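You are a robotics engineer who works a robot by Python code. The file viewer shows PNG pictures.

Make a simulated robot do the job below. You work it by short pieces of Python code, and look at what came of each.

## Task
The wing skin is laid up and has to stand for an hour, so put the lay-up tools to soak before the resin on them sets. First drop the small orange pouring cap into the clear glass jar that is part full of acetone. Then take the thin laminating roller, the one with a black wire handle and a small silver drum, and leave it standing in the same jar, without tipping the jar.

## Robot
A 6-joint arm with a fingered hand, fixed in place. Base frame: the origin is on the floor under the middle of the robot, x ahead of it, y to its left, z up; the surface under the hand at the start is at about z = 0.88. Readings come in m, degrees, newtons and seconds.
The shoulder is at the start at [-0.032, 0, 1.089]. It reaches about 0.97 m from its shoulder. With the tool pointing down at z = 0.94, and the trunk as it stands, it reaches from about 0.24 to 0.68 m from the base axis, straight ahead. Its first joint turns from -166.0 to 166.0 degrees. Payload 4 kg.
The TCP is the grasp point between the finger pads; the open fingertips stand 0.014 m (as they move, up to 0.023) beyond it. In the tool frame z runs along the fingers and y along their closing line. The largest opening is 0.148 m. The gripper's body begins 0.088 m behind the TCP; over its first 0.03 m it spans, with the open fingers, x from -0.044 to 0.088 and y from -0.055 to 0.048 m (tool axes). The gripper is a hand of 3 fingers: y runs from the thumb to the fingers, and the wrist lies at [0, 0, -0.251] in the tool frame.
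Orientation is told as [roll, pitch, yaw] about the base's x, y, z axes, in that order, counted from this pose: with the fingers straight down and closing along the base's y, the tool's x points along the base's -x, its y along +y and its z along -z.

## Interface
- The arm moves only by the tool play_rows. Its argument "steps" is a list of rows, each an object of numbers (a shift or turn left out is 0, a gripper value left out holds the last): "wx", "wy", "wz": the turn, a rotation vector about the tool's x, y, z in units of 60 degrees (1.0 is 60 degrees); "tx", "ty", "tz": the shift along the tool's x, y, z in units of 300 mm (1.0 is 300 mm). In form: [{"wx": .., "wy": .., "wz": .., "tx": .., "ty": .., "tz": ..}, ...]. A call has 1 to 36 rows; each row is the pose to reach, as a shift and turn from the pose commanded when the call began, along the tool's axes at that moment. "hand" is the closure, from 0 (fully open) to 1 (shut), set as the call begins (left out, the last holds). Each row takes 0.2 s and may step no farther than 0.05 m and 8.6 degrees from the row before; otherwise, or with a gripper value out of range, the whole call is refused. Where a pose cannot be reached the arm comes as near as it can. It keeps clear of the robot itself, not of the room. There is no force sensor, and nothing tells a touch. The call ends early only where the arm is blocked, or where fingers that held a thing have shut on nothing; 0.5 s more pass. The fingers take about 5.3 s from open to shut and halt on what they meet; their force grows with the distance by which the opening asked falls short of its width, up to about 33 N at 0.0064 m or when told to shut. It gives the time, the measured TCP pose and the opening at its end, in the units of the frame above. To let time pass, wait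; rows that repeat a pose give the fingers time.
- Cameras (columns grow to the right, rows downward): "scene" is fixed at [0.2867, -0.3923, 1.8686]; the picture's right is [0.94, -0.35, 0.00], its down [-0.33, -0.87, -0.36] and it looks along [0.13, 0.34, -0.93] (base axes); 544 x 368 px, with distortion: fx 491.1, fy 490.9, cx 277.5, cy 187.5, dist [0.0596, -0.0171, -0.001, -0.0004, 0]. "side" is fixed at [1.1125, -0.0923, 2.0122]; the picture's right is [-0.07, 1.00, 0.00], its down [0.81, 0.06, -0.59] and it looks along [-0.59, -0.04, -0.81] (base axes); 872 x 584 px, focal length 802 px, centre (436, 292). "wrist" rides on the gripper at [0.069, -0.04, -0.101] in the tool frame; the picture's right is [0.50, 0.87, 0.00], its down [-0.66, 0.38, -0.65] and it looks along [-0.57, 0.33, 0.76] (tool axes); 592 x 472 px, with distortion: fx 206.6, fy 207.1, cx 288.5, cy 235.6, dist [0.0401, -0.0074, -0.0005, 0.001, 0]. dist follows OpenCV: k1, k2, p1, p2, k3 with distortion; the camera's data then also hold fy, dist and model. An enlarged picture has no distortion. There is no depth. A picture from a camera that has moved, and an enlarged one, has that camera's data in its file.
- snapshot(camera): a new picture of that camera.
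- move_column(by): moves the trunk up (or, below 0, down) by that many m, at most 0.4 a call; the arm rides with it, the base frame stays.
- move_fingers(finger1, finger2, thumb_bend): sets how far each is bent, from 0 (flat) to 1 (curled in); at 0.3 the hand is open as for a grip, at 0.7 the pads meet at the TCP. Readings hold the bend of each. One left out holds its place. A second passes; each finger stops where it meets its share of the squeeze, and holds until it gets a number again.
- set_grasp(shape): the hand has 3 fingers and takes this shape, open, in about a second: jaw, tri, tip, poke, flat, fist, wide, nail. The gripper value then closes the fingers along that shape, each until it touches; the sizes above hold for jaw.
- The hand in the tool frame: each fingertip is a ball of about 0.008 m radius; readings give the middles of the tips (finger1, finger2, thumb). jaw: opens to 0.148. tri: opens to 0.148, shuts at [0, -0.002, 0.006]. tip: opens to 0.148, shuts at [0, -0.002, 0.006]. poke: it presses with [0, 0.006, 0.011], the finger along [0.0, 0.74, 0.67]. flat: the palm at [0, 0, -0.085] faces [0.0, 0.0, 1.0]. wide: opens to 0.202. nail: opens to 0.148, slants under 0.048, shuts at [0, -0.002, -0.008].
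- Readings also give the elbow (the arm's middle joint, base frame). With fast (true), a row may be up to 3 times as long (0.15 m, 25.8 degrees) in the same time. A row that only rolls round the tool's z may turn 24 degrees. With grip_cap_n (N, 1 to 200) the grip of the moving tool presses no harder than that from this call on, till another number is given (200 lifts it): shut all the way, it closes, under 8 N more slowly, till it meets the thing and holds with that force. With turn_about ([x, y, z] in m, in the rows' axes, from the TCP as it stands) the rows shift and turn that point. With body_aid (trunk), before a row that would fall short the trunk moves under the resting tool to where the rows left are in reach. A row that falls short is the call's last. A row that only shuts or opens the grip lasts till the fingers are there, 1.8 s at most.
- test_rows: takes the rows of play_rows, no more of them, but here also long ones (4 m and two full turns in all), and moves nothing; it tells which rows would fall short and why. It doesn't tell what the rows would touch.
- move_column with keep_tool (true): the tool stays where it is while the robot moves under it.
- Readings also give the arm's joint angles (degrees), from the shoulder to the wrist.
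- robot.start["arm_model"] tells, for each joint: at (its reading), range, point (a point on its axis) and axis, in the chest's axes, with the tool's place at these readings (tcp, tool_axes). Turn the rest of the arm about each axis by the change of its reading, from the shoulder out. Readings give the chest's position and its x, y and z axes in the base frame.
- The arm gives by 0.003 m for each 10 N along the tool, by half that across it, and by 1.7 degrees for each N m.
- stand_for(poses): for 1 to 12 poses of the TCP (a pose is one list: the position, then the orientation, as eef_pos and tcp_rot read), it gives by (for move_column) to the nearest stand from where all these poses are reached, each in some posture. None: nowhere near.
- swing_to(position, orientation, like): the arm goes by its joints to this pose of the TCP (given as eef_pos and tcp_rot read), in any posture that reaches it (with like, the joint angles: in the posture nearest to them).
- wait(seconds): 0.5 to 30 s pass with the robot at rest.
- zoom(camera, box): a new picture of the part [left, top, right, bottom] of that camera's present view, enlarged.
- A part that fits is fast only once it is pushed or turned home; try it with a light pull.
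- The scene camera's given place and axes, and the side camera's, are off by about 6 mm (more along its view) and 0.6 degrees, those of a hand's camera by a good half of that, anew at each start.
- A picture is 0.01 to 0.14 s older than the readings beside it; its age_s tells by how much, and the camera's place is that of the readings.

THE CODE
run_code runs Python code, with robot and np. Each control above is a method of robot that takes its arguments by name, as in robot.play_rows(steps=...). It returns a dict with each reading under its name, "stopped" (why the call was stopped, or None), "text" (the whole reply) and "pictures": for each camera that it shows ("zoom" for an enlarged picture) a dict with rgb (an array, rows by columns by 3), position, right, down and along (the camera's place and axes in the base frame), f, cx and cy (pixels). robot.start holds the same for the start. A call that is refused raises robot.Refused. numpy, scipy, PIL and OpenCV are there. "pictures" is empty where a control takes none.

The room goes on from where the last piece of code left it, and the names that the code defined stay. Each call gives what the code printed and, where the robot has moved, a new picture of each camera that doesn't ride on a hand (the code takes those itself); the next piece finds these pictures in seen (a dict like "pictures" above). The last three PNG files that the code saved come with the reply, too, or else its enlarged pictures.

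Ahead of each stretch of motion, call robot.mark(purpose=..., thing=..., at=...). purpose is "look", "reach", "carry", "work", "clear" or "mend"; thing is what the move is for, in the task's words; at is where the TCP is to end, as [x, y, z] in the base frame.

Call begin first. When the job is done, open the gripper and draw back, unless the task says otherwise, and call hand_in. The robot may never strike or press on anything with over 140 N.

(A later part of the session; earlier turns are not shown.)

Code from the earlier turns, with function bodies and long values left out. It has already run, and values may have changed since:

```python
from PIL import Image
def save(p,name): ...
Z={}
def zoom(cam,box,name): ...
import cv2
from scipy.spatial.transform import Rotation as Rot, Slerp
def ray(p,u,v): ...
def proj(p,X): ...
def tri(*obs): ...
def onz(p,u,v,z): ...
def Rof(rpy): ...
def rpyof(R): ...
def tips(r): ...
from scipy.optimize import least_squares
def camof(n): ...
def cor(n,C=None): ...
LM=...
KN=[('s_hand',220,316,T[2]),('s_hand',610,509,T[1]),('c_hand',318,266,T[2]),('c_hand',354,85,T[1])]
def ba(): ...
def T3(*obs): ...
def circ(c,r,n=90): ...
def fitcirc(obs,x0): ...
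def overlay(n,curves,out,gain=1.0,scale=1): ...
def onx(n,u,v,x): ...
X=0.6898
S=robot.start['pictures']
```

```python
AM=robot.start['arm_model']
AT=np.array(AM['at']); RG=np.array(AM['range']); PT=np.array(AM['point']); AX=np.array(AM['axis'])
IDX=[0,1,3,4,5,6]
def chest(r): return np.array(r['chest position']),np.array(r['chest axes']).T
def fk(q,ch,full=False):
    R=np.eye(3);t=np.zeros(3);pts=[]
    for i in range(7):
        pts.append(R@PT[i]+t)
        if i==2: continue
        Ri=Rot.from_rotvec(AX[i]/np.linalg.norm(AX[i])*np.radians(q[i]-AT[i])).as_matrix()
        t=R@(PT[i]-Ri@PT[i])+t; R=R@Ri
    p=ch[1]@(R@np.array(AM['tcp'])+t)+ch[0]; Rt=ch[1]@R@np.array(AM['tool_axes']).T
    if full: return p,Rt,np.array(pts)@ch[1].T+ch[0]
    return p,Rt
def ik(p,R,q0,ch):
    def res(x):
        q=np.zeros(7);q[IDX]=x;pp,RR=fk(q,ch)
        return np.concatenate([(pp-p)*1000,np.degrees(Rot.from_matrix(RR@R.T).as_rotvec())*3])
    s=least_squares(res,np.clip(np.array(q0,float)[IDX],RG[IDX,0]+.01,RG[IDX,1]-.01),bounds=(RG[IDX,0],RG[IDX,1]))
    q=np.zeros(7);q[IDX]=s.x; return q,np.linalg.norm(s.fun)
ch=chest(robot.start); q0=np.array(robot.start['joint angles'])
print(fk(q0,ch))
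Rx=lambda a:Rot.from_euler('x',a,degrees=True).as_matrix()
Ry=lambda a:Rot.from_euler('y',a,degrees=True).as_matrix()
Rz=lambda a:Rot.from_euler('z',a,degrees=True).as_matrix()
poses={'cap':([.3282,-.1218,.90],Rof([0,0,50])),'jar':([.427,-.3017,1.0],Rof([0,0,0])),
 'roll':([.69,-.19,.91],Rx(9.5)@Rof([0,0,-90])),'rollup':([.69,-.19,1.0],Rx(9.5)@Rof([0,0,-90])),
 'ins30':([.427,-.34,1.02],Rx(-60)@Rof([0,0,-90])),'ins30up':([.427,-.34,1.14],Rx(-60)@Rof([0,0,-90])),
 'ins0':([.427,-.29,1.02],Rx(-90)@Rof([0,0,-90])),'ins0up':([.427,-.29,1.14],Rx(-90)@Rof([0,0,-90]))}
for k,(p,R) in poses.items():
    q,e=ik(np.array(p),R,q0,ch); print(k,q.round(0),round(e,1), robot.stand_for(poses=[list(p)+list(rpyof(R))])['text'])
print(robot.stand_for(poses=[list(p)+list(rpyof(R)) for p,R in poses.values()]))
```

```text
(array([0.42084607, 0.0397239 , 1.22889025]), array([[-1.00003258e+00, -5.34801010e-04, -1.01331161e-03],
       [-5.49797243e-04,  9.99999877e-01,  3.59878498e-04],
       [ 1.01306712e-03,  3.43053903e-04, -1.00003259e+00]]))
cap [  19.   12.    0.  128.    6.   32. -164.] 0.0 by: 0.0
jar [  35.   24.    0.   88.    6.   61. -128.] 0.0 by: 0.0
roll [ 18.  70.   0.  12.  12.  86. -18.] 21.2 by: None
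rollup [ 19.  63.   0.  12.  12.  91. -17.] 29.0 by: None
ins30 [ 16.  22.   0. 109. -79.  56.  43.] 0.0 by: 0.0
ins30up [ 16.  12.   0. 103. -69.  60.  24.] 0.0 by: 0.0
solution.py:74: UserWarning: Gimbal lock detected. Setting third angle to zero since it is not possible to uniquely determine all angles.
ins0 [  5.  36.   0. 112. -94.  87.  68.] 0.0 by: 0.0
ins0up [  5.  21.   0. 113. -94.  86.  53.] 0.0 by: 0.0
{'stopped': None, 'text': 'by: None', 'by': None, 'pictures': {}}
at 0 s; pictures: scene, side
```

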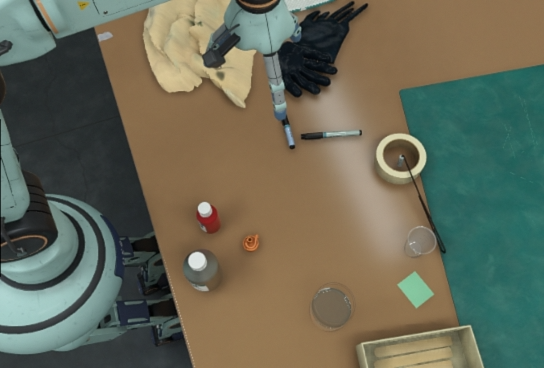

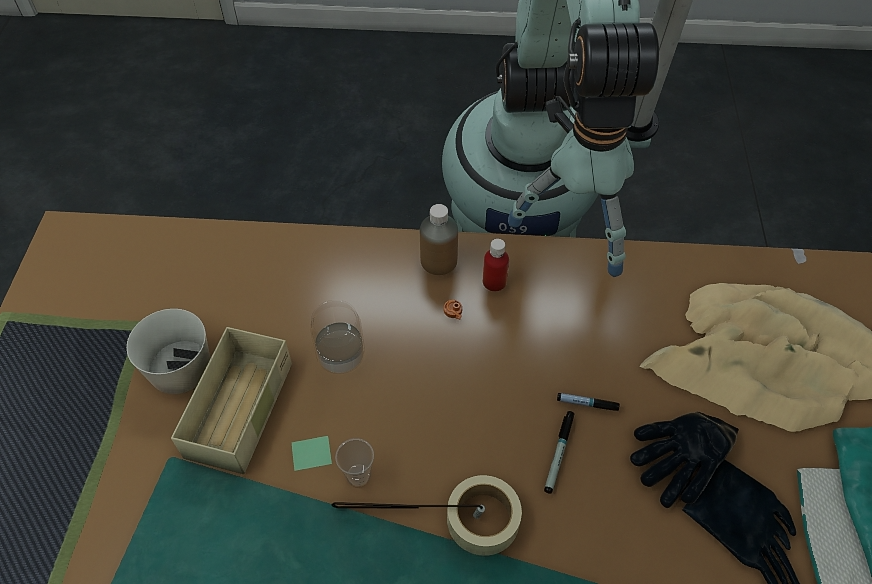

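```python
P0=np.array(robot.start['eef_pos'])
def totool(X,r): return ((np.array(X)-np.array(r['eef_pos']))@Rof(r['tcp_rot'])).round(4)
for w in (0.009,0.011):
  for lab,u,v in [('j2',287,227),('j3',239,290)]:
    print(lab,'side',totool(onx('s_hand',u,v,P0[0]+w),robot.start))
  for lab,u,v in [('j2',291,411),('j3',319,270)]:
    print(lab,'wrist',totool(onx('w_a',u,v,P0[0]-w),robot.start))
print('base',totool(onx('s_hand',378,128,P0[0]),robot.start))
print('disc dia',54/3123.5*1.02,48/3123.5*1.03,'link w',62/3123.5*1.0)
for b in (5,8,12,16,20):
  for a in (0,9.5,20):
    R=Rx(9.5)@Ry(-b)@Rx(a-9.5)@Rof([0,0,-90]); out=[]
    for p in ([.69,-.19,.915],[.68,-.19,.98]):
        q,e=ik(np.array(p),R,q0,ch); out+= [q.round(0),round(e,1),robot.stand_for(poses=[list(p)+list(rpyof(R))])['by']]
    print(b,a,*out)
```

```text
j2 side [-0.009  -0.0658 -0.0483]
j3 side [-0.009  -0.0784 -0.0174]
j2 wrist [ 0.009  -0.0643 -0.0467]
j3 wrist [ 0.009  -0.0762 -0.016 ]
j2 side [-0.011  -0.066  -0.0504]
j3 side [-0.011  -0.0785 -0.0196]
j2 wrist [ 0.011  -0.0635 -0.0486]
j3 wrist [ 0.011  -0.075  -0.0189]
base [ 0.     -0.0414 -0.0851]
disc dia 0.017634064350888424 0.015828397630862814 link w 0.0198495277733312
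5 0 [ 16.  69.   0.  12.   4.  84. -15.] 3.3 None [ 16.  64.   0.  12.   4.  89. -15.] 3.4 None
5 9.5 [ 19.  70.   0.  12.  14.  85. -19.] 9.6 None [ 19.  65.   0.  12.  14.  90. -18.] 9.6 None
5 20 [ 22.  71.   0.  12.  24.  86. -22.] 17.8 None [ 23.  66.   0.  12.  24.  92. -21.] 17.3 None
8 0 [ 16.  62.   0.  28.   5.  74. -15.] 0.0 None [ 16.  57.   0.  28.   5.  79. -15.] 0.0 None
8 9.5 [ 19.  70.   0.  12.  15.  84. -19.] 2.6 None [ 20.  65.   0.  12.  15.  89. -18.] 2.5 None
8 20 [ 22.  71.   0.  12.  25.  86. -23.] 10.9 None [ 23.  66.   0.  12.  25.  91. -21.] 10.3 None
12 0 [ 16.  55.   0.  41.   6.  63. -16.] 0.0 None [ 17.  50.   0.  41.   6.  68. -16.] 0.0 None
12 9.5 [ 20.  60.   0.  33.  17.  71. -23.] 0.0 None [ 20.  55.   0.  33.  17.  76. -22.] 0.0 None
12 20 [ 23.  71.   0.  12.  27.  85. -24.] 1.8 None [ 24.  66.   0.  12.  27.  90. -22.] 1.2 None
16 0 [ 17.  51.   0.  50.   8.  54. -17.] 0.0 0.0 [ 17.  46.   0.  50.   8.  60. -17.] 0.0 0.0
16 9.5 [ 20.  55.   0.  44.  20.  61. -26.] 0.0 None [ 21.  49.   0.  45.  19.  66. -25.] 0.0 None
16 20 [ 23.  61.   0.  34.  30.  72. -31.] 0.0 None [ 24.  55.   0.  35.  29.  76. -29.] 0.0 None
20 0 [ 17.  48.   0.  58.  10.  47. -19.] 0.0 0.0 [ 17.  43.   0.  58.  10.  52. -18.] 0.0 0.0
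20 9.5 [ 20.  51.   0.  53.  23.  53. -30.] 0.0 0.0 [ 21.  45.   0.  53.  22.  59. -28.] 0.0 0.0
20 20 [ 24.  56.   0.  44.  34.  64. -37.] 0.0 None [ 24.  51.   0.  45.  32.  68. -34.] 0.0 None
at 0 s; pictures: scene, side
```

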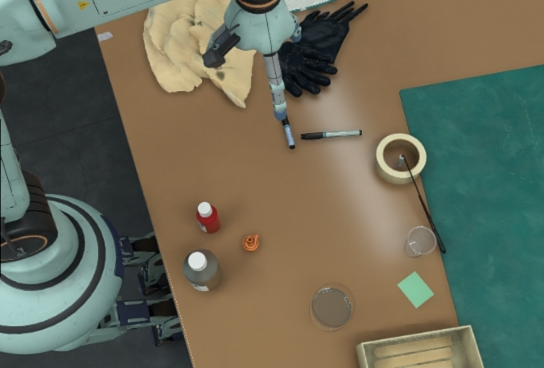

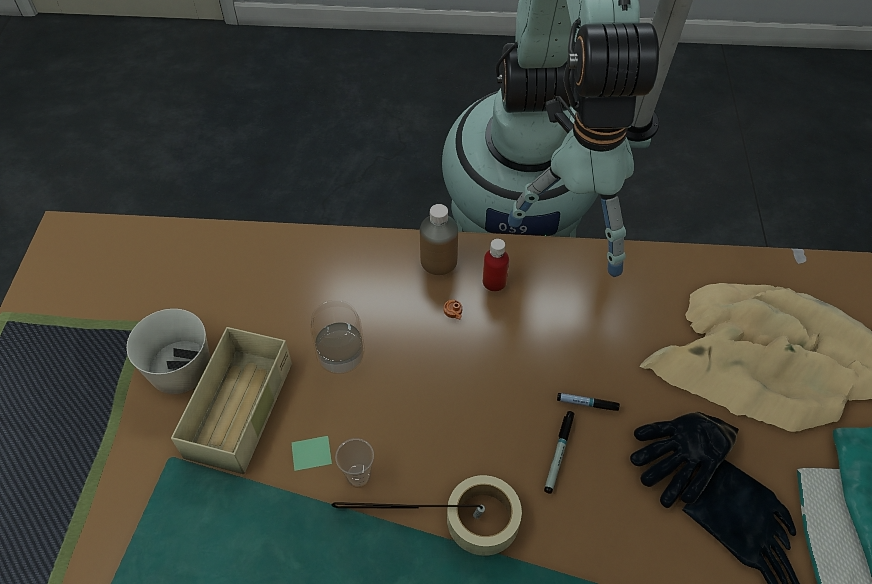

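```python
CMD=[np.array(robot.start['eef_pos'],float),Rof(robot.start['tcp_rot'])]
LAST=robot.start
def rows_of(poses):
    p0,Rc=CMD; rows=[]
    for p,R in poses:
        t=Rc.T@(np.array(p)-p0)/0.3; w=np.degrees(Rot.from_matrix(Rc.T@R).as_rotvec())/60
        rows.append(dict(tx=float(t[0]),ty=float(t[1]),tz=float(t[2]),wx=float(w[0]),wy=float(w[1]),wz=float(w[2])))
    return rows
def bez(P,t):
    P=[np.array(p,float) for p in P]
    while len(P)>1: P=[a*(1-t)+b*t for a,b in zip(P[:-1],P[1:])]
    return P[0]
def ease(t): t=np.clip(t,0,1); return t*t*(3-2*t)
def path(ctrl,R1,n,rspan=(0,1),start=None):
    p0,Rc=start or CMD
    sl=Slerp([0,1],Rot.from_matrix([Rc,R1]))
    ts=np.linspace(0,1,400); pts=np.array([bez([p0]+list(ctrl),t) for t in ts])
    L=np.concatenate([[0],np.cumsum(np.linalg.norm(np.diff(pts,axis=0),axis=1))])+ts*1e-9
    out=[]
    for i in range(1,n+1):
        u=i/n; t=np.interp(ease(u)*L[-1],L,ts)
        out.append((bez([p0]+list(ctrl),t),sl(ease((u-rspan[0])/(rspan[1]-rspan[0]))).as_matrix()))
    return out
def check(poses):
    pp=[tuple(CMD)]+poses
    print('max step',max(np.linalg.norm(a[0]-b[0]) for a,b in zip(pp,pp[1:])).round(4),round(max(np.degrees(Rot.from_matrix(a[1].T@b[1]).magnitude()) for a,b in zip(pp,pp[1:])),1))
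    print(robot.test_rows(steps=rows_of(poses))['text'])
def play(poses,**kw):
    global LAST
    r=robot.play_rows(steps=rows_of(poses),**kw); LAST=r
    CMD[0],CMD[1]=np.array(poses[-1][0],float),poses[-1][1]
    print(r['text']); print('stopped',r['stopped'],'err',((np.array(r['eef_pos'])-CMD[0])*1000).round(1),np.degrees(Rot.from_matrix(Rof(r['tcp_rot'])@CMD[1].T).as_rotvec()).round(1))
    return r
CAP=np.array([.3282,-.1218,.8876])
Rcap=Rof([0,0,50])
pl=path([[.345,-.115,1.10],[CAP[0],CAP[1],.94]],Rcap,18,(0,.8))
check(pl)
```

```text
max step 0.0294 5.2
every row is in reach
fingertips at the last pose, as now bent (base frame): [[0.251, -0.151, 0.935], [0.342, -0.042, 0.935], [0.391, -0.175, 0.935]]
at 0 s; pictures: scene, side
```

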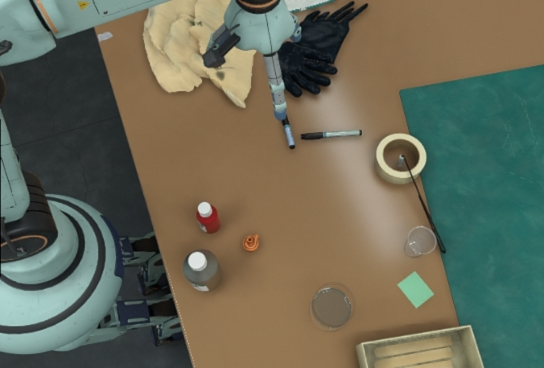

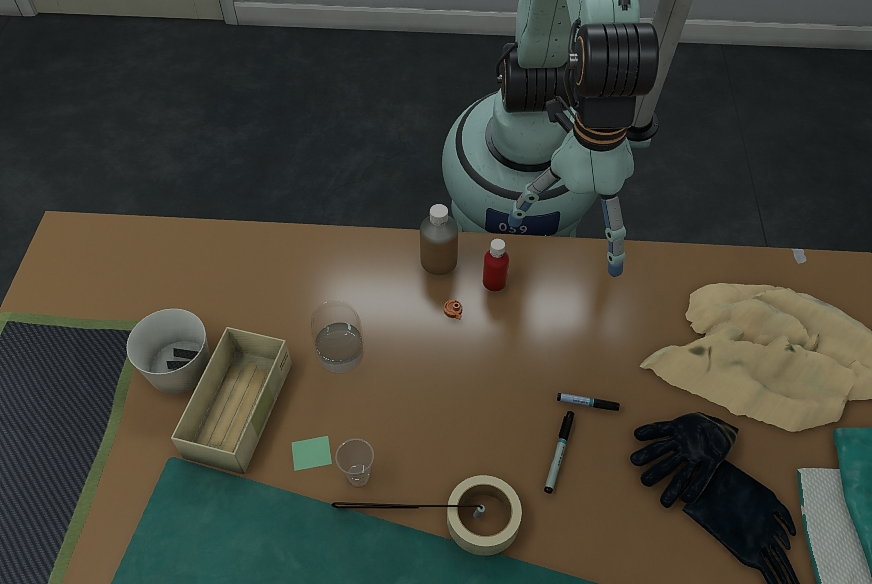

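```python
robot.mark(purpose='reach',thing='small orange pouring cap',at=[.3282,-.1218,.90])
r=play(pl,hand=0.66)
Rpre=r
Z['w1']=robot.snapshot(camera='wrist')['pictures']['wrist']; save(Z['w1'],'w1.png')
def zoom(cam,box,name):
    r=robot.zoom(camera=cam,box=[int(b) for b in box])
    p=r['pictures']['zoom']; Z[name]=p; save(p,name+'.png'); return p
u,v=proj(cor('w1'),CAP)[0]; print(u,v)
zoom('wrist',[u-50,v-40,u+50,v+40],'w1_cap')
zoom('side',[380,215,530,330],'s1');
```

```text
time_s: 4.1
eef_pos: [0.3283, -0.1233, 0.9405]
tcp_rot: [0.3, 0.1, 49.8]
gripper_width: 0.0489
shape: jaw
bend: [0.56, 0.56, 0.57]
fingertips: [[0.0292, 0.016, 0.0067], [-0.029, 0.0163, 0.0062], [-0.0002, -0.0326, 0.006]]
joint angles: [19.9, 7.1, 0.0, 126.0, 5.2, 38.6, -163.6]
elbow: [0.1043, -0.0243, 1.4381]
joints allow a turn about the tool's z of: [330.0, -10.0]
trunk travel left (down, up): [-0.242, 0.075]
chest position: [-0.0617, 0.0006, 1.0936]
chest axes: [[0.9872, 0.0, -0.1597], [0.0, 1.0, 0.0], [0.1597, 0.0, 0.9872]]
stopped None err [ 0.1 -1.5  0.5] [ 0.1  0.3 -0.2]
285.90029449293456 185.2065147351768
at 4 s; pictures: scene, side, w1.png, w1_cap.png, s1.png
```

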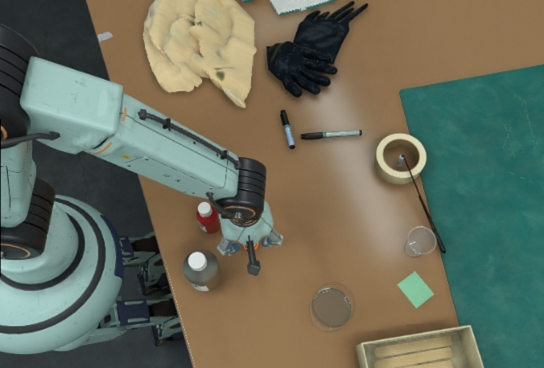

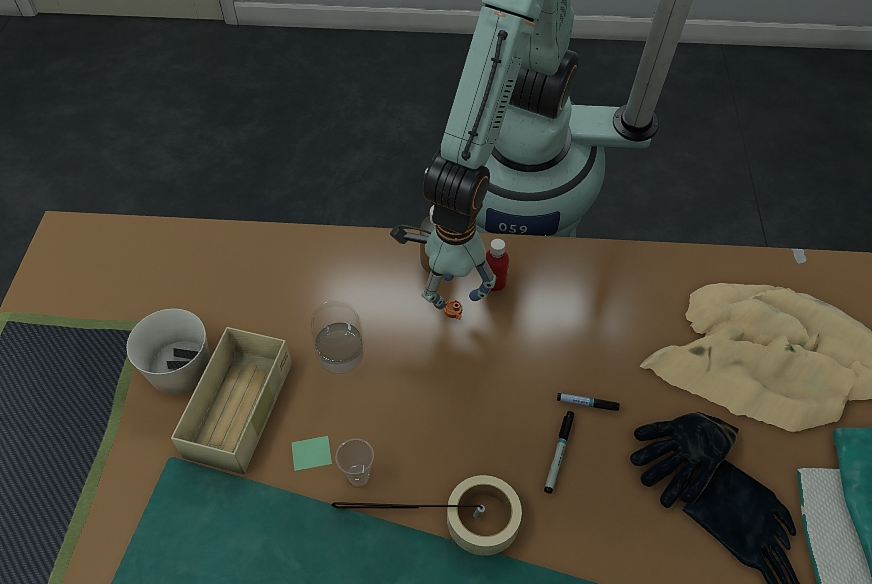

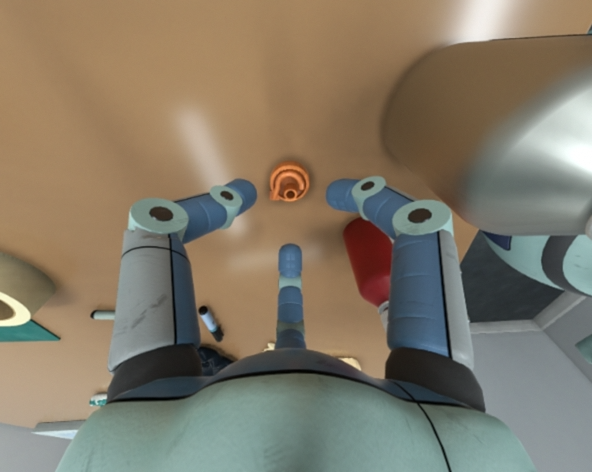

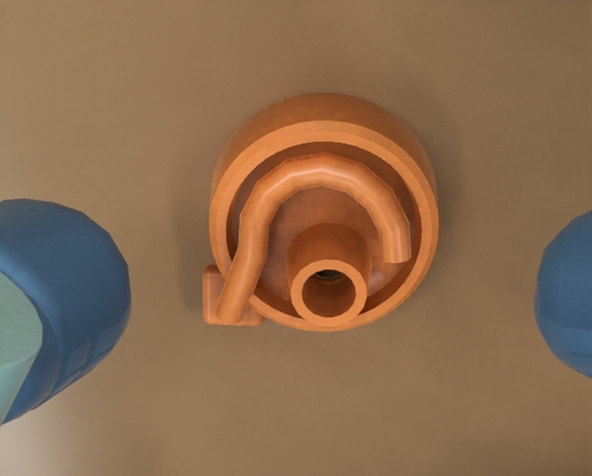

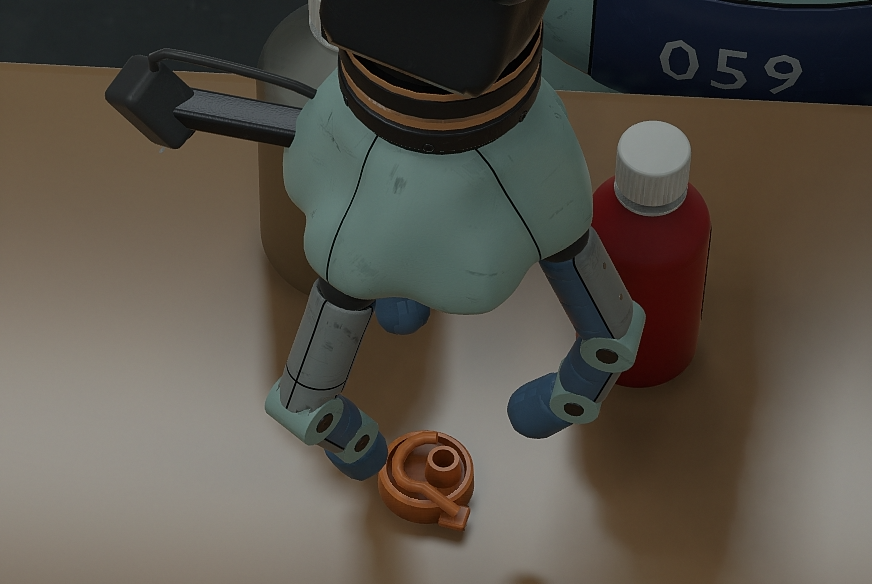

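```python
LM['spout'].append(('w1_cap',330,295)); LM['caprim'].append(('w1_cap',324,226))
LM['tabc']=[('s_cap',503,404),('c_cap',316,123),('w1_cap',206,323)]
T1=tips(Rpre)
print(proj(cor('w1'),T1),proj(cor('s1'),T1))
KN+=[('w1',342,194,T1[0]),('w1',290,255,T1[1]),('w1',242,193,T1[2])]
ba()
print('cap',fitcirc([('s_cap',296,259),('s_cap',529,259),('s_cap',412,164),('s_cap',412,355),('c_cap',191,195),('c_cap',319,195),('c_cap',255,132),('c_cap',255,259),('w1_cap',209,226),('w1_cap',439,224),('w1_cap',324,121),('w1_cap',324,332)],[.328,-.122,.888,.016]))
for z in (.875,.877,.879): print(z,onz(cor('w1_cap'),322,93,z),onz(cor('s_cap'),412,393,z))
def onplane(n,u,v,p0,nrm):
    o,d=ray(cor(n),u,v); return o+d*((p0-o)@nrm)/(d@nrm)
Rm=Rof(Rpre['tcp_rot']); pm=np.array(Rpre['eef_pos'])
for lab,u,v in [('j2',160,214),('j3',226,196),('j2out',129,218)]:
    print(lab,totool(onplane('w1',u,v,pm+Rm[:,0]*.009,Rm[:,0]),Rpre))
BIG=T3(('s_bot',280,69),('c_bot',177,237))[0]; print(BIG)
overlay('w1',[circ([BIG[0],BIG[1],z],.033) for z in (.88,.93,.97)],'o1.png',1,2)
```

```text
[[332.33254477 193.11293248]
 [284.37297221 253.26986273]
 [236.72596902 194.68585238]] [[393.44905118 309.90367272]
 [523.64058677 408.09858477]
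 [355.42171335 445.9049864 ]]
cost 22.3129817039945
side [-7.   0.2  4.7] [-0.14  0.04  0.17]
scene [-0.9 -1.3  3.6] [ 0.22 -0.11 -0.26]
wrist [-1.3  2.2 -2.4] [ 0.4   0.02 -0.19]
n1 (array([ 0.589 , -0.357 ,  0.8777]), [0.0001, 0.0002, 0.0002])
n2 (array([ 0.5741, -0.3029,  0.8776]), [0.0003, 0.0002, 0.0004])
n3 (array([ 0.6194, -0.2905,  0.8779]), [0.0001, 0.0002, 0.0001])
n4 (array([ 0.6341, -0.3447,  0.8776]), [0.0002, 0.0002, 0.0003])
p1band (array([0.4934, 0.1039, 0.8857]), [0.0007, 0.0007, 0.0004])
p1end (array([0.4871, 0.0561, 0.8854]), [0.0004, 0.0004, 0.0001])
p2band (array([0.5649, 0.0553, 0.8872]), [0.0008, 0.0008, 0.0002])
p2end (array([0.64  , 0.0344, 0.8838]), [0.0005, 0.0005, 0.0001])
drumtop (array([ 0.6891, -0.0647,  0.917 ]), [0.0005, 0.001, 0.0007])
tape (array([ 0.6898, -0.0607,  0.9118]), [0.001, 0.0013, 0.0021])
cup (array([ 0.635 , -0.2485,  0.9462]), [0.0002, 0.0009, 0.0009])
spout (array([ 0.3274, -0.1173,  0.895 ]), [0.0002, 0.0001, 0.0002])
caprim (array([ 0.327 , -0.1232,  0.8873]), [0.0001, 0.0004, 0.0004])
tabc (array([ 0.3474, -0.1096,  0.8837]), [0.0001, 0.0002, 0.0002])
s_hand [4.4 1.6]
s_hand [ 2.4 -5.8]
c_hand [ 1.8 -2.8]
c_hand [-1.5 -1.5]
w1 [-6.  -0.8]
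w1 [-2.4 -1.7]
w1 [-1.   2.1]
cap (array([ 0.3271, -0.123 ,  0.8878,  0.0159]), array([ 0.2, -0.1, -0. ,  0.1, -0.1, -0.3,  0.1,  0.2, -0. ,  0.1, -0.2,
        0.1]))
0.875 [ 0.3248 -0.1373  0.875 ] [ 0.3406 -0.1223  0.875 ]
0.877 [ 0.3247 -0.1381  0.877 ] [ 0.342  -0.1222  0.877 ]
0.879 [ 0.3245 -0.1388  0.879 ] [ 0.3433 -0.1222  0.879 ]
j2 [ 0.009  -0.0571 -0.0434]
j3 [ 0.009  -0.0399 -0.0155]
j2out [ 0.009  -0.0631 -0.0501]
[ 0.2237 -0.154   1.0152]
at 4 s; pictures: o1.png
```

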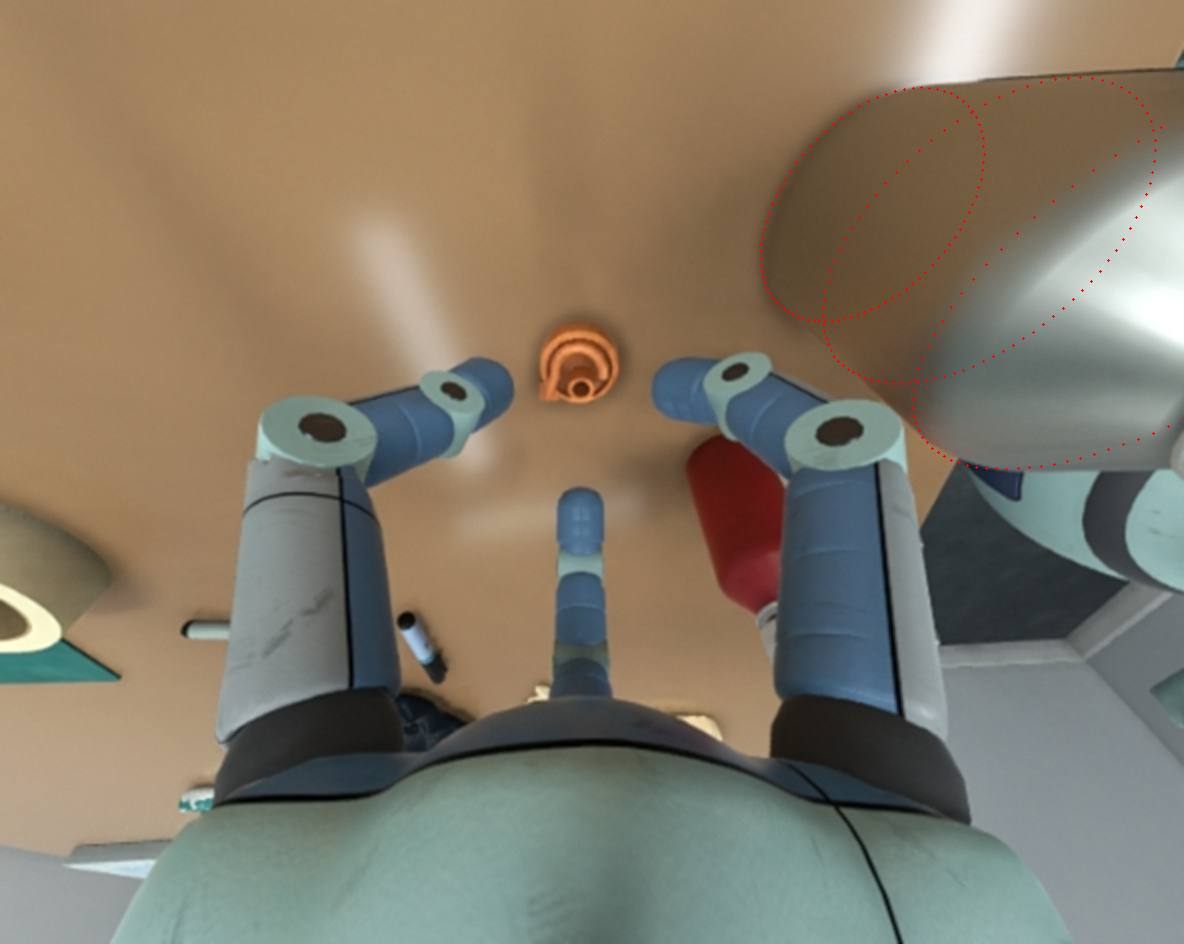

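```python
robot.mark(purpose='reach',thing='small orange pouring cap',at=[.327,-.1222,.893])
r=play(path([[.327,-.1222,.893]],Rcap,6))
r=play([tuple(CMD)],hand=1.0,grip_cap_n=10)
Z['w2']=robot.snapshot(camera='wrist')['pictures']['wrist']
zoom('wrist',[210,150,370,278],'w2_cap')
zoom('side',[405,260,505,335],'s2');
```

```text
time_s: 5.5
eef_pos: [0.3289, -0.1232, 0.8944]
tcp_rot: [0.2, 0.1, 49.7]
gripper_width: 0.0495
shape: jaw
bend: [0.56, 0.56, 0.57]
fingertips: [[0.0292, 0.016, 0.0067], [-0.029, 0.0163, 0.0062], [-0.0002, -0.0326, 0.006]]
joint angles: [19.5, 12.8, 0.0, 127.8, 6.2, 31.0, -164.4]
elbow: [0.1346, -0.0379, 1.4224]
joints allow a turn about the tool's z of: [330.0, -10.0]
trunk travel left (down, up): [-0.242, 0.075]
chest position: [-0.0618, 0.0006, 1.0937]
chest axes: [[0.9872, 0.0, -0.1596], [0.0, 1.0, 0.0], [0.1596, 0.0, 0.9872]]
stopped None err [ 1.9 -1.   1.4] [ 0.1  0.2 -0.3]
time_s: 7.1
eef_pos: [0.329, -0.1233, 0.8939]
tcp_rot: [0.1, 0.0, 49.6]
gripper_width: 0.0276
shape: jaw
bend: [0.62, 0.63, 0.63]
fingertips: [[0.0188, 0.0114, 0.0053], [-0.0186, 0.0111, 0.0049], [-0.0004, -0.0198, 0.0057]]
joint angles: [19.5, 12.9, 0.0, 127.9, 6.2, 30.8, -164.3]
elbow: [0.1348, -0.0396, 1.4246]
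joints allow a turn about the tool's z of: [330.0, -10.0]
trunk travel left (down, up): [-0.242, 0.075]
chest position: [-0.0618, 0.0006, 1.0936]
chest axes: [[0.9872, 0.0, -0.1596], [0.0, 1.0, 0.0], [0.1596, 0.0, 0.9872]]
stopped None err [ 2.  -1.1  0.9] [ 0.1  0.1 -0.4]
at 7 s; pictures: scene, side, w2_cap.png, s2.png
```

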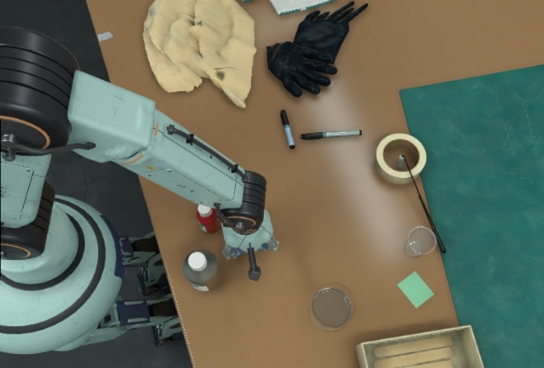

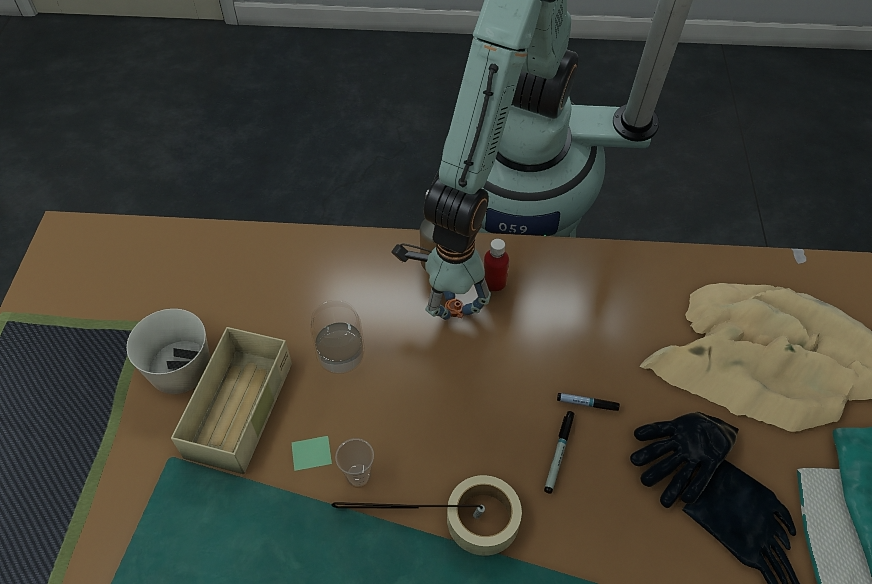

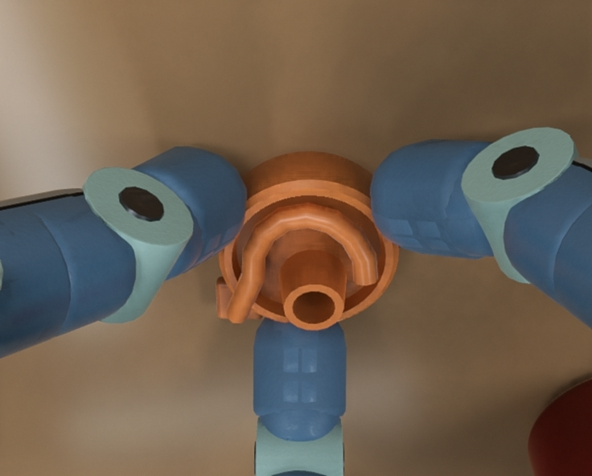

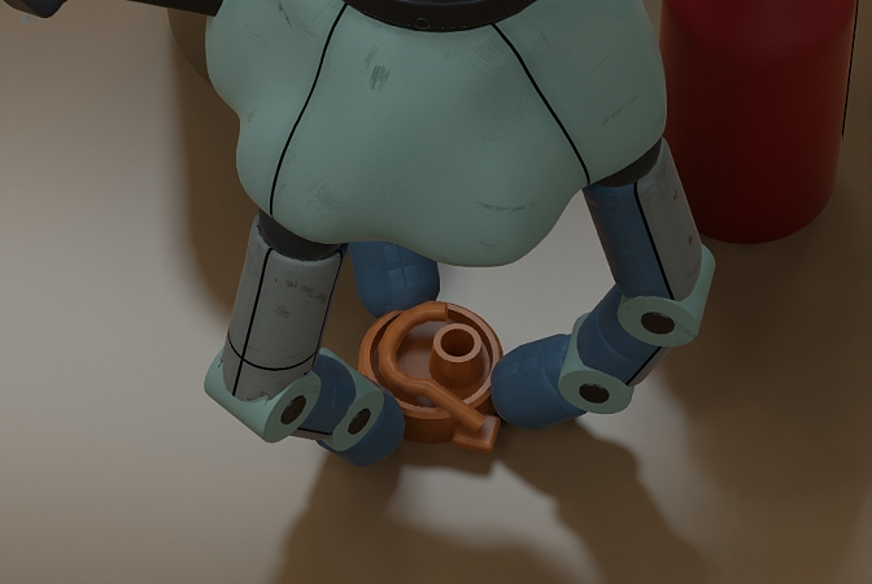

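```python
jo=[('c_jar',278,44),('c_jar',403,165),('c_jar',362,75),('c_jar',200,77),('c_jar',382,237),('s_jar',213,133),('s_jar',140,160),('s_jar',290,160),('s_jar',103,228),('s_jar',320,212)]
print(fitcirc(jo,[.425,-.303,.978,.037]))
print('jar top',T3(('s_jar',212,222),('c_jar',281,168)))
print('liq',fitcirc([('s_jar',123,330),('s_jar',333,320),('s_jar',232,235),('s_jar',225,412),('c_jar',152,185),('c_jar',377,195),('c_jar',260,76),('c_jar',270,301)],[.425,-.303,.917,.035]))
JAR=np.array([.4255,-.303])
Rj=Rof([0,0,-30])
pl=path([[.330,-.122,1.06],[.42,-.28,1.08],[JAR[0]+.005,JAR[1],.999]],Rj,22,(.2,1))
check(pl)
for p,R in pl: print(p.round(3),round(np.hypot(*(p[:2]-JAR)),3),rpyof(R).round(0)[2])
```

```text
(array([ 0.4266, -0.3026,  0.9811,  0.0368]), array([-0.4,  0. ,  0.2, -0.7,  0. ,  0.4, -0.1, -0.3, -0.2,  1. ]))
jar top (array([ 0.4254, -0.3031,  0.9784]), [0.0007, 0.0007])
liq (array([ 0.4276, -0.302 ,  0.9184,  0.0371]), array([ 0.8,  0. ,  0.3,  0.5,  0.2, -0.3, -0.4, -1. ]))
max step 0.0217 6.8
every row is in reach
fingertips at the last pose, as now bent (base frame): [[0.419, -0.285, 0.995], [0.452, -0.304, 0.995], [0.42, -0.321, 0.994]]
[ 0.327 -0.122  0.895] 0.206 50.0
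[ 0.327 -0.122  0.9  ] 0.206 50.0
[ 0.328 -0.123  0.909] 0.205 50.0
[ 0.328 -0.124  0.921] 0.204 50.0
[ 0.33  -0.126  0.935] 0.201 50.0
[ 0.332 -0.129  0.951] 0.197 48.0
[ 0.336 -0.135  0.967] 0.19 45.0
[ 0.341 -0.143  0.985] 0.181 41.0
[ 0.347 -0.154  1.001] 0.169 36.0
[ 0.355 -0.167  1.016] 0.153 31.0
[ 0.364 -0.183  1.028] 0.135 25.0
[ 0.374 -0.2    1.037] 0.116 18.0
[ 0.384 -0.218  1.043] 0.095 11.0
[ 0.394 -0.235  1.045] 0.075 5.0
[ 0.403 -0.253  1.044] 0.055 -2.0
[ 0.412 -0.268  1.039] 0.038 -8.0
[ 0.419 -0.281  1.032] 0.023 -14.0
[ 0.424 -0.29   1.023] 0.013 -19.0
[ 0.427 -0.297  1.014] 0.006 -24.0
[ 0.429 -0.301  1.006] 0.005 -27.0
[ 0.43  -0.302  1.001] 0.005 -29.0
[ 0.43  -0.303  0.999] 0.005 -30.0
at 7 s; pictures: scene, side
```

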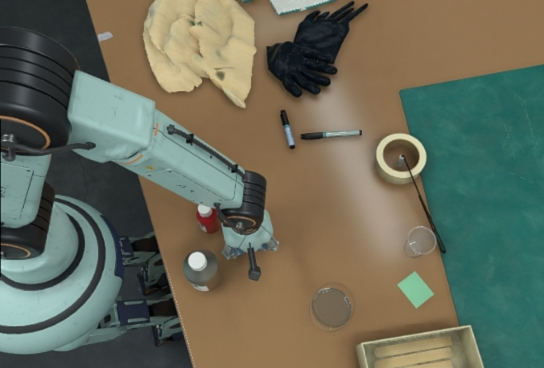

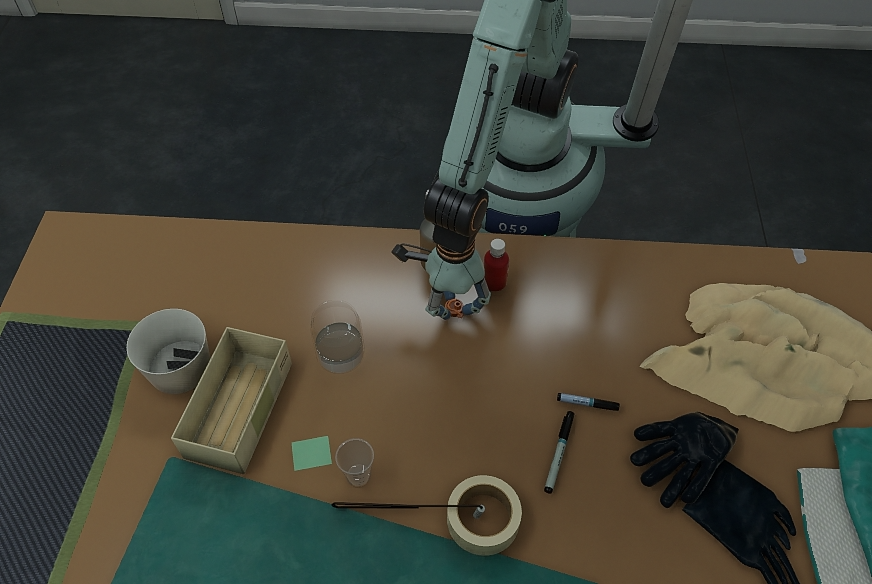

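```python
JAR=np.array([.4262,-.3028])
end=[JAR[0]+.005,JAR[1],1.001]
robot.mark(purpose='carry',thing='small orange pouring cap',at=end)
r=play(path([[.330,-.122,1.06],[.42,-.28,1.08],end],Rj,20,(.2,1)))
R3=r
Z['w3']=robot.snapshot(camera='wrist')['pictures']['wrist']; save(Z['w3'],'w3.png')
zoom('wrist',[170,85,410,277],'w3_jar')
zoom('side',[260,255,420,380],'s3');
```

```text
time_s: 11.5
eef_pos: [0.4325, -0.3039, 1.0015]
tcp_rot: [0.1, -0.1, -30.1]
gripper_width: 0.0276
shape: jaw
bend: [0.63, 0.63, 0.63]
fingertips: [[0.0194, 0.0107, 0.0062], [-0.0186, 0.0111, 0.0049], [-0.0004, -0.0198, 0.0057]]
joint angles: [35.2, 24.9, 0.0, 86.2, 6.1, 61.4, -97.7]
elbow: [0.1754, -0.1112, 1.3869]
joints allow a turn about the tool's z of: [270.0, -70.0]
trunk travel left (down, up): [-0.242, 0.075]
chest position: [-0.0616, 0.0006, 1.0936]
chest axes: [[0.9872, 0.0, -0.1598], [0.0, 1.0, 0.0], [0.1598, 0.0, 0.9872]]
stopped None err [ 1.3 -1.1  0.5] [ 0.  -0.1 -0.1]
at 11 s; pictures: scene, side, w3.png, w3_jar.png, s3.png
```

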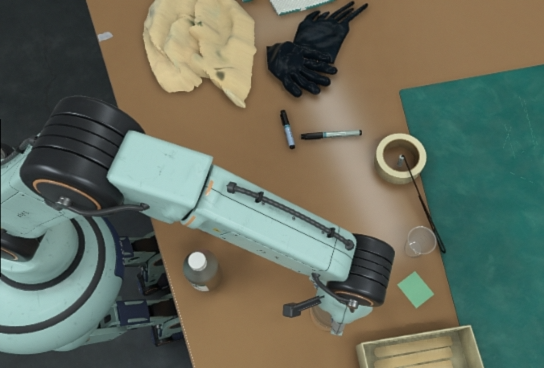

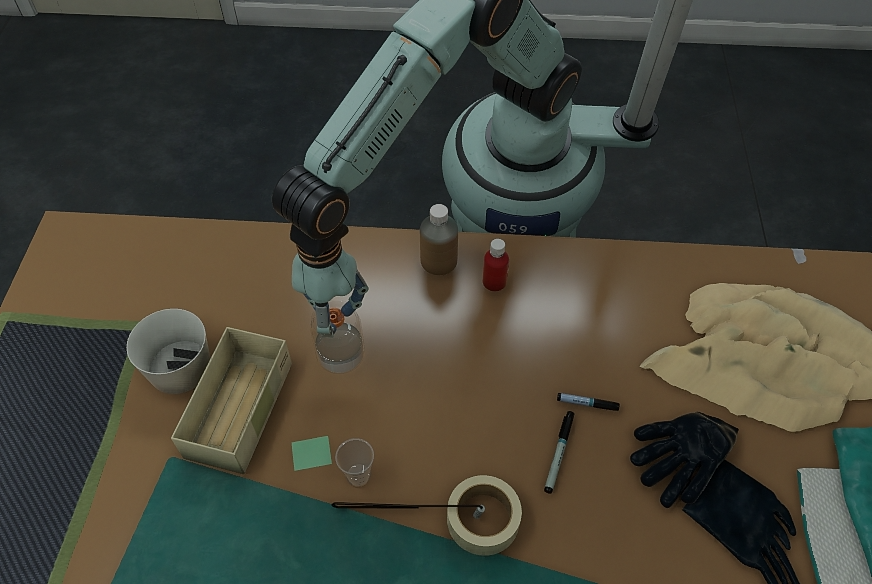

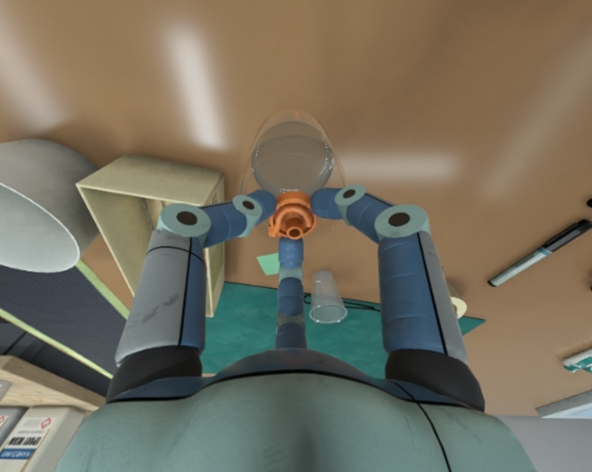

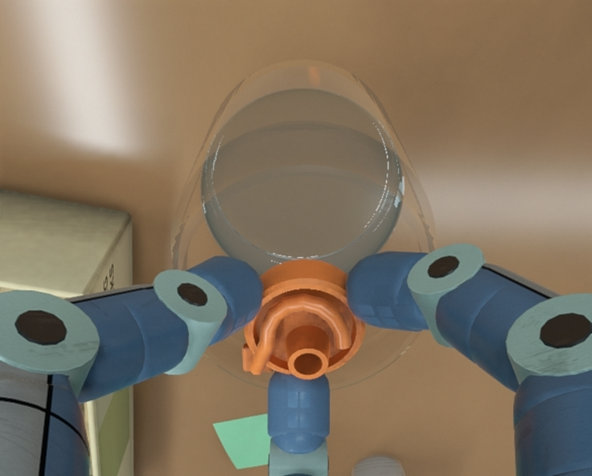

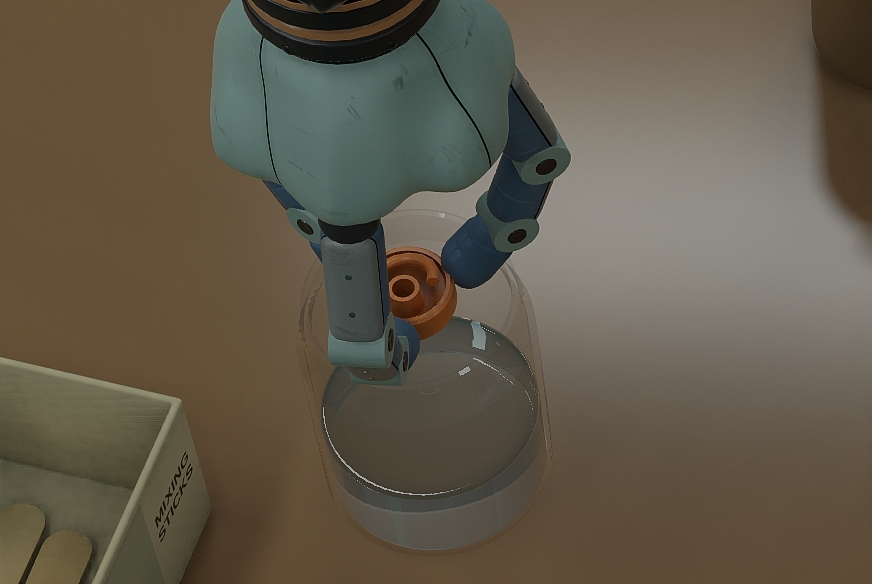

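```python
cv=[circ([*JAR,.979],.0372),circ([*JAR,.979],.033),circ([*JAR,.878],.039)]
overlay('w3_jar',cv,'o1.png',2.5,2)
print(T3(('w3_jar',308,362),('s3',404,288)))
zoom('wrist',[290,255,400,343],'w3_cup');
```

```text
(array([ 0.4357, -0.3007,  1.0017]), [0.0008, 0.0008])
at 11 s; pictures: o1.png, w3_cup.png
```

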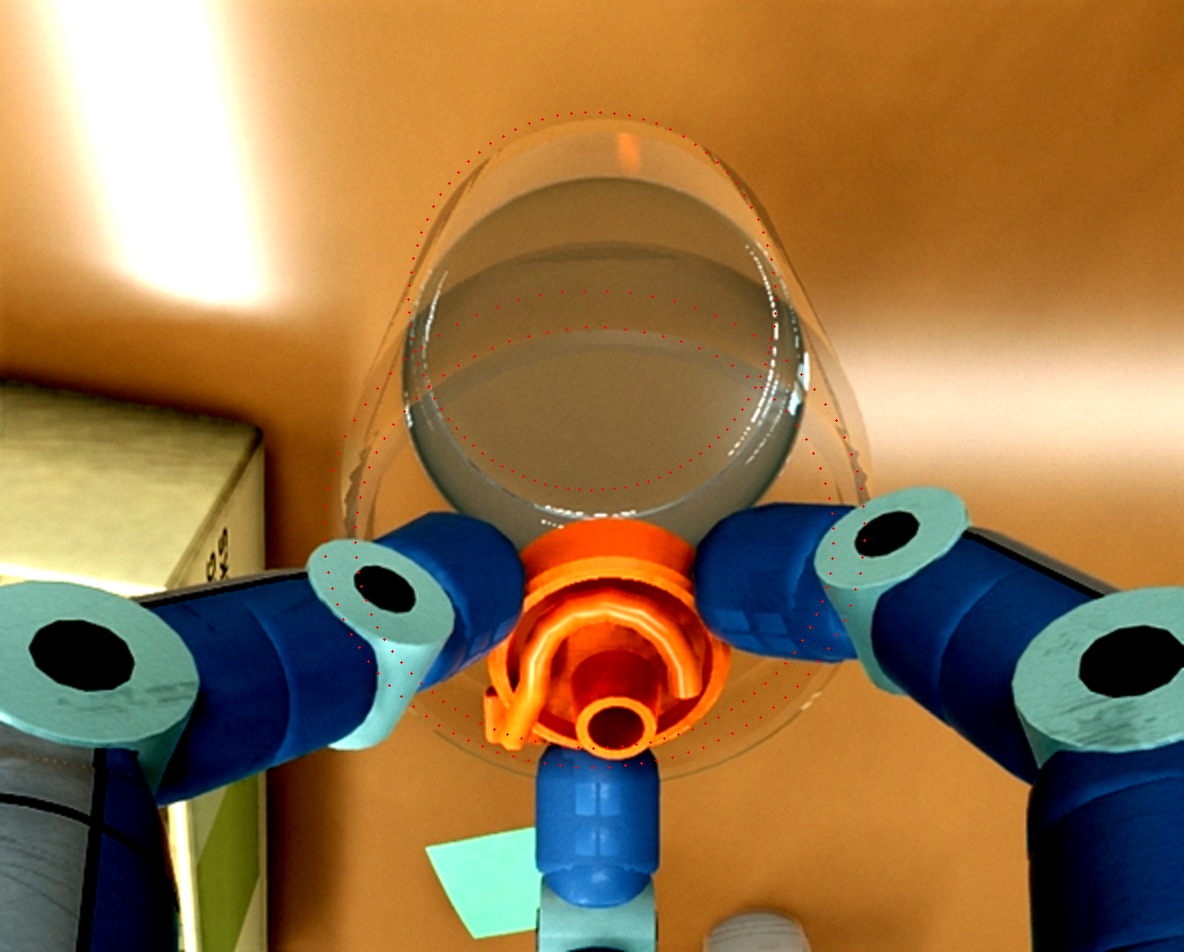

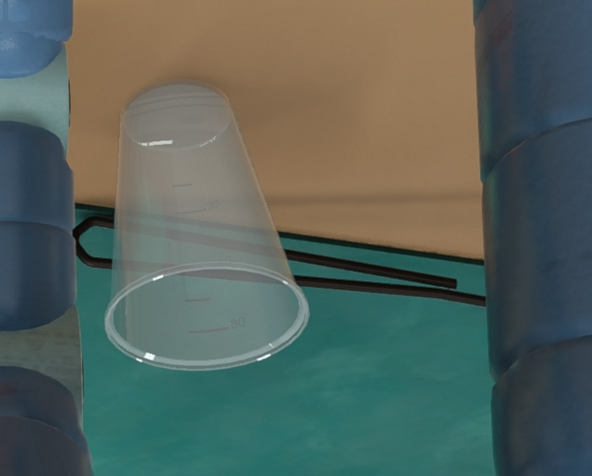

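```python
robot.mark(purpose='clear',thing='small orange pouring cap',at=[float(x) for x in CMD[0]])
r=play([tuple(CMD)],hand=0.71)
R4=r
zoom('wrist',[170,85,410,277],'w4_jar')
zoom('side',[260,255,420,380],'s4');
```

```text
time_s: 12.5
eef_pos: [0.4324, -0.3039, 1.0018]
tcp_rot: [0.1, 0.0, -30.0]
gripper_width: 0.0435
shape: jaw
bend: [0.58, 0.59, 0.58]
fingertips: [[0.0262, 0.0149, 0.0059], [-0.0247, 0.0152, 0.0052], [-0.0004, -0.0297, 0.0062]]
joint angles: [35.2, 24.8, 0.0, 86.3, 6.1, 61.4, -97.7]
elbow: [0.1754, -0.1112, 1.3869]
joints allow a turn about the tool's z of: [270.0, -70.0]
trunk travel left (down, up): [-0.242, 0.075]
chest position: [-0.0617, 0.0006, 1.0936]
chest axes: [[0.9872, 0.0, -0.1597], [0.0, 1.0, 0.0], [0.1597, 0.0, 0.9872]]
stopped None err [ 1.2 -1.1  0.8] [ 0.1 -0.1  0. ]
at 13 s; pictures: scene, side, w4_jar.png, s4.png
```

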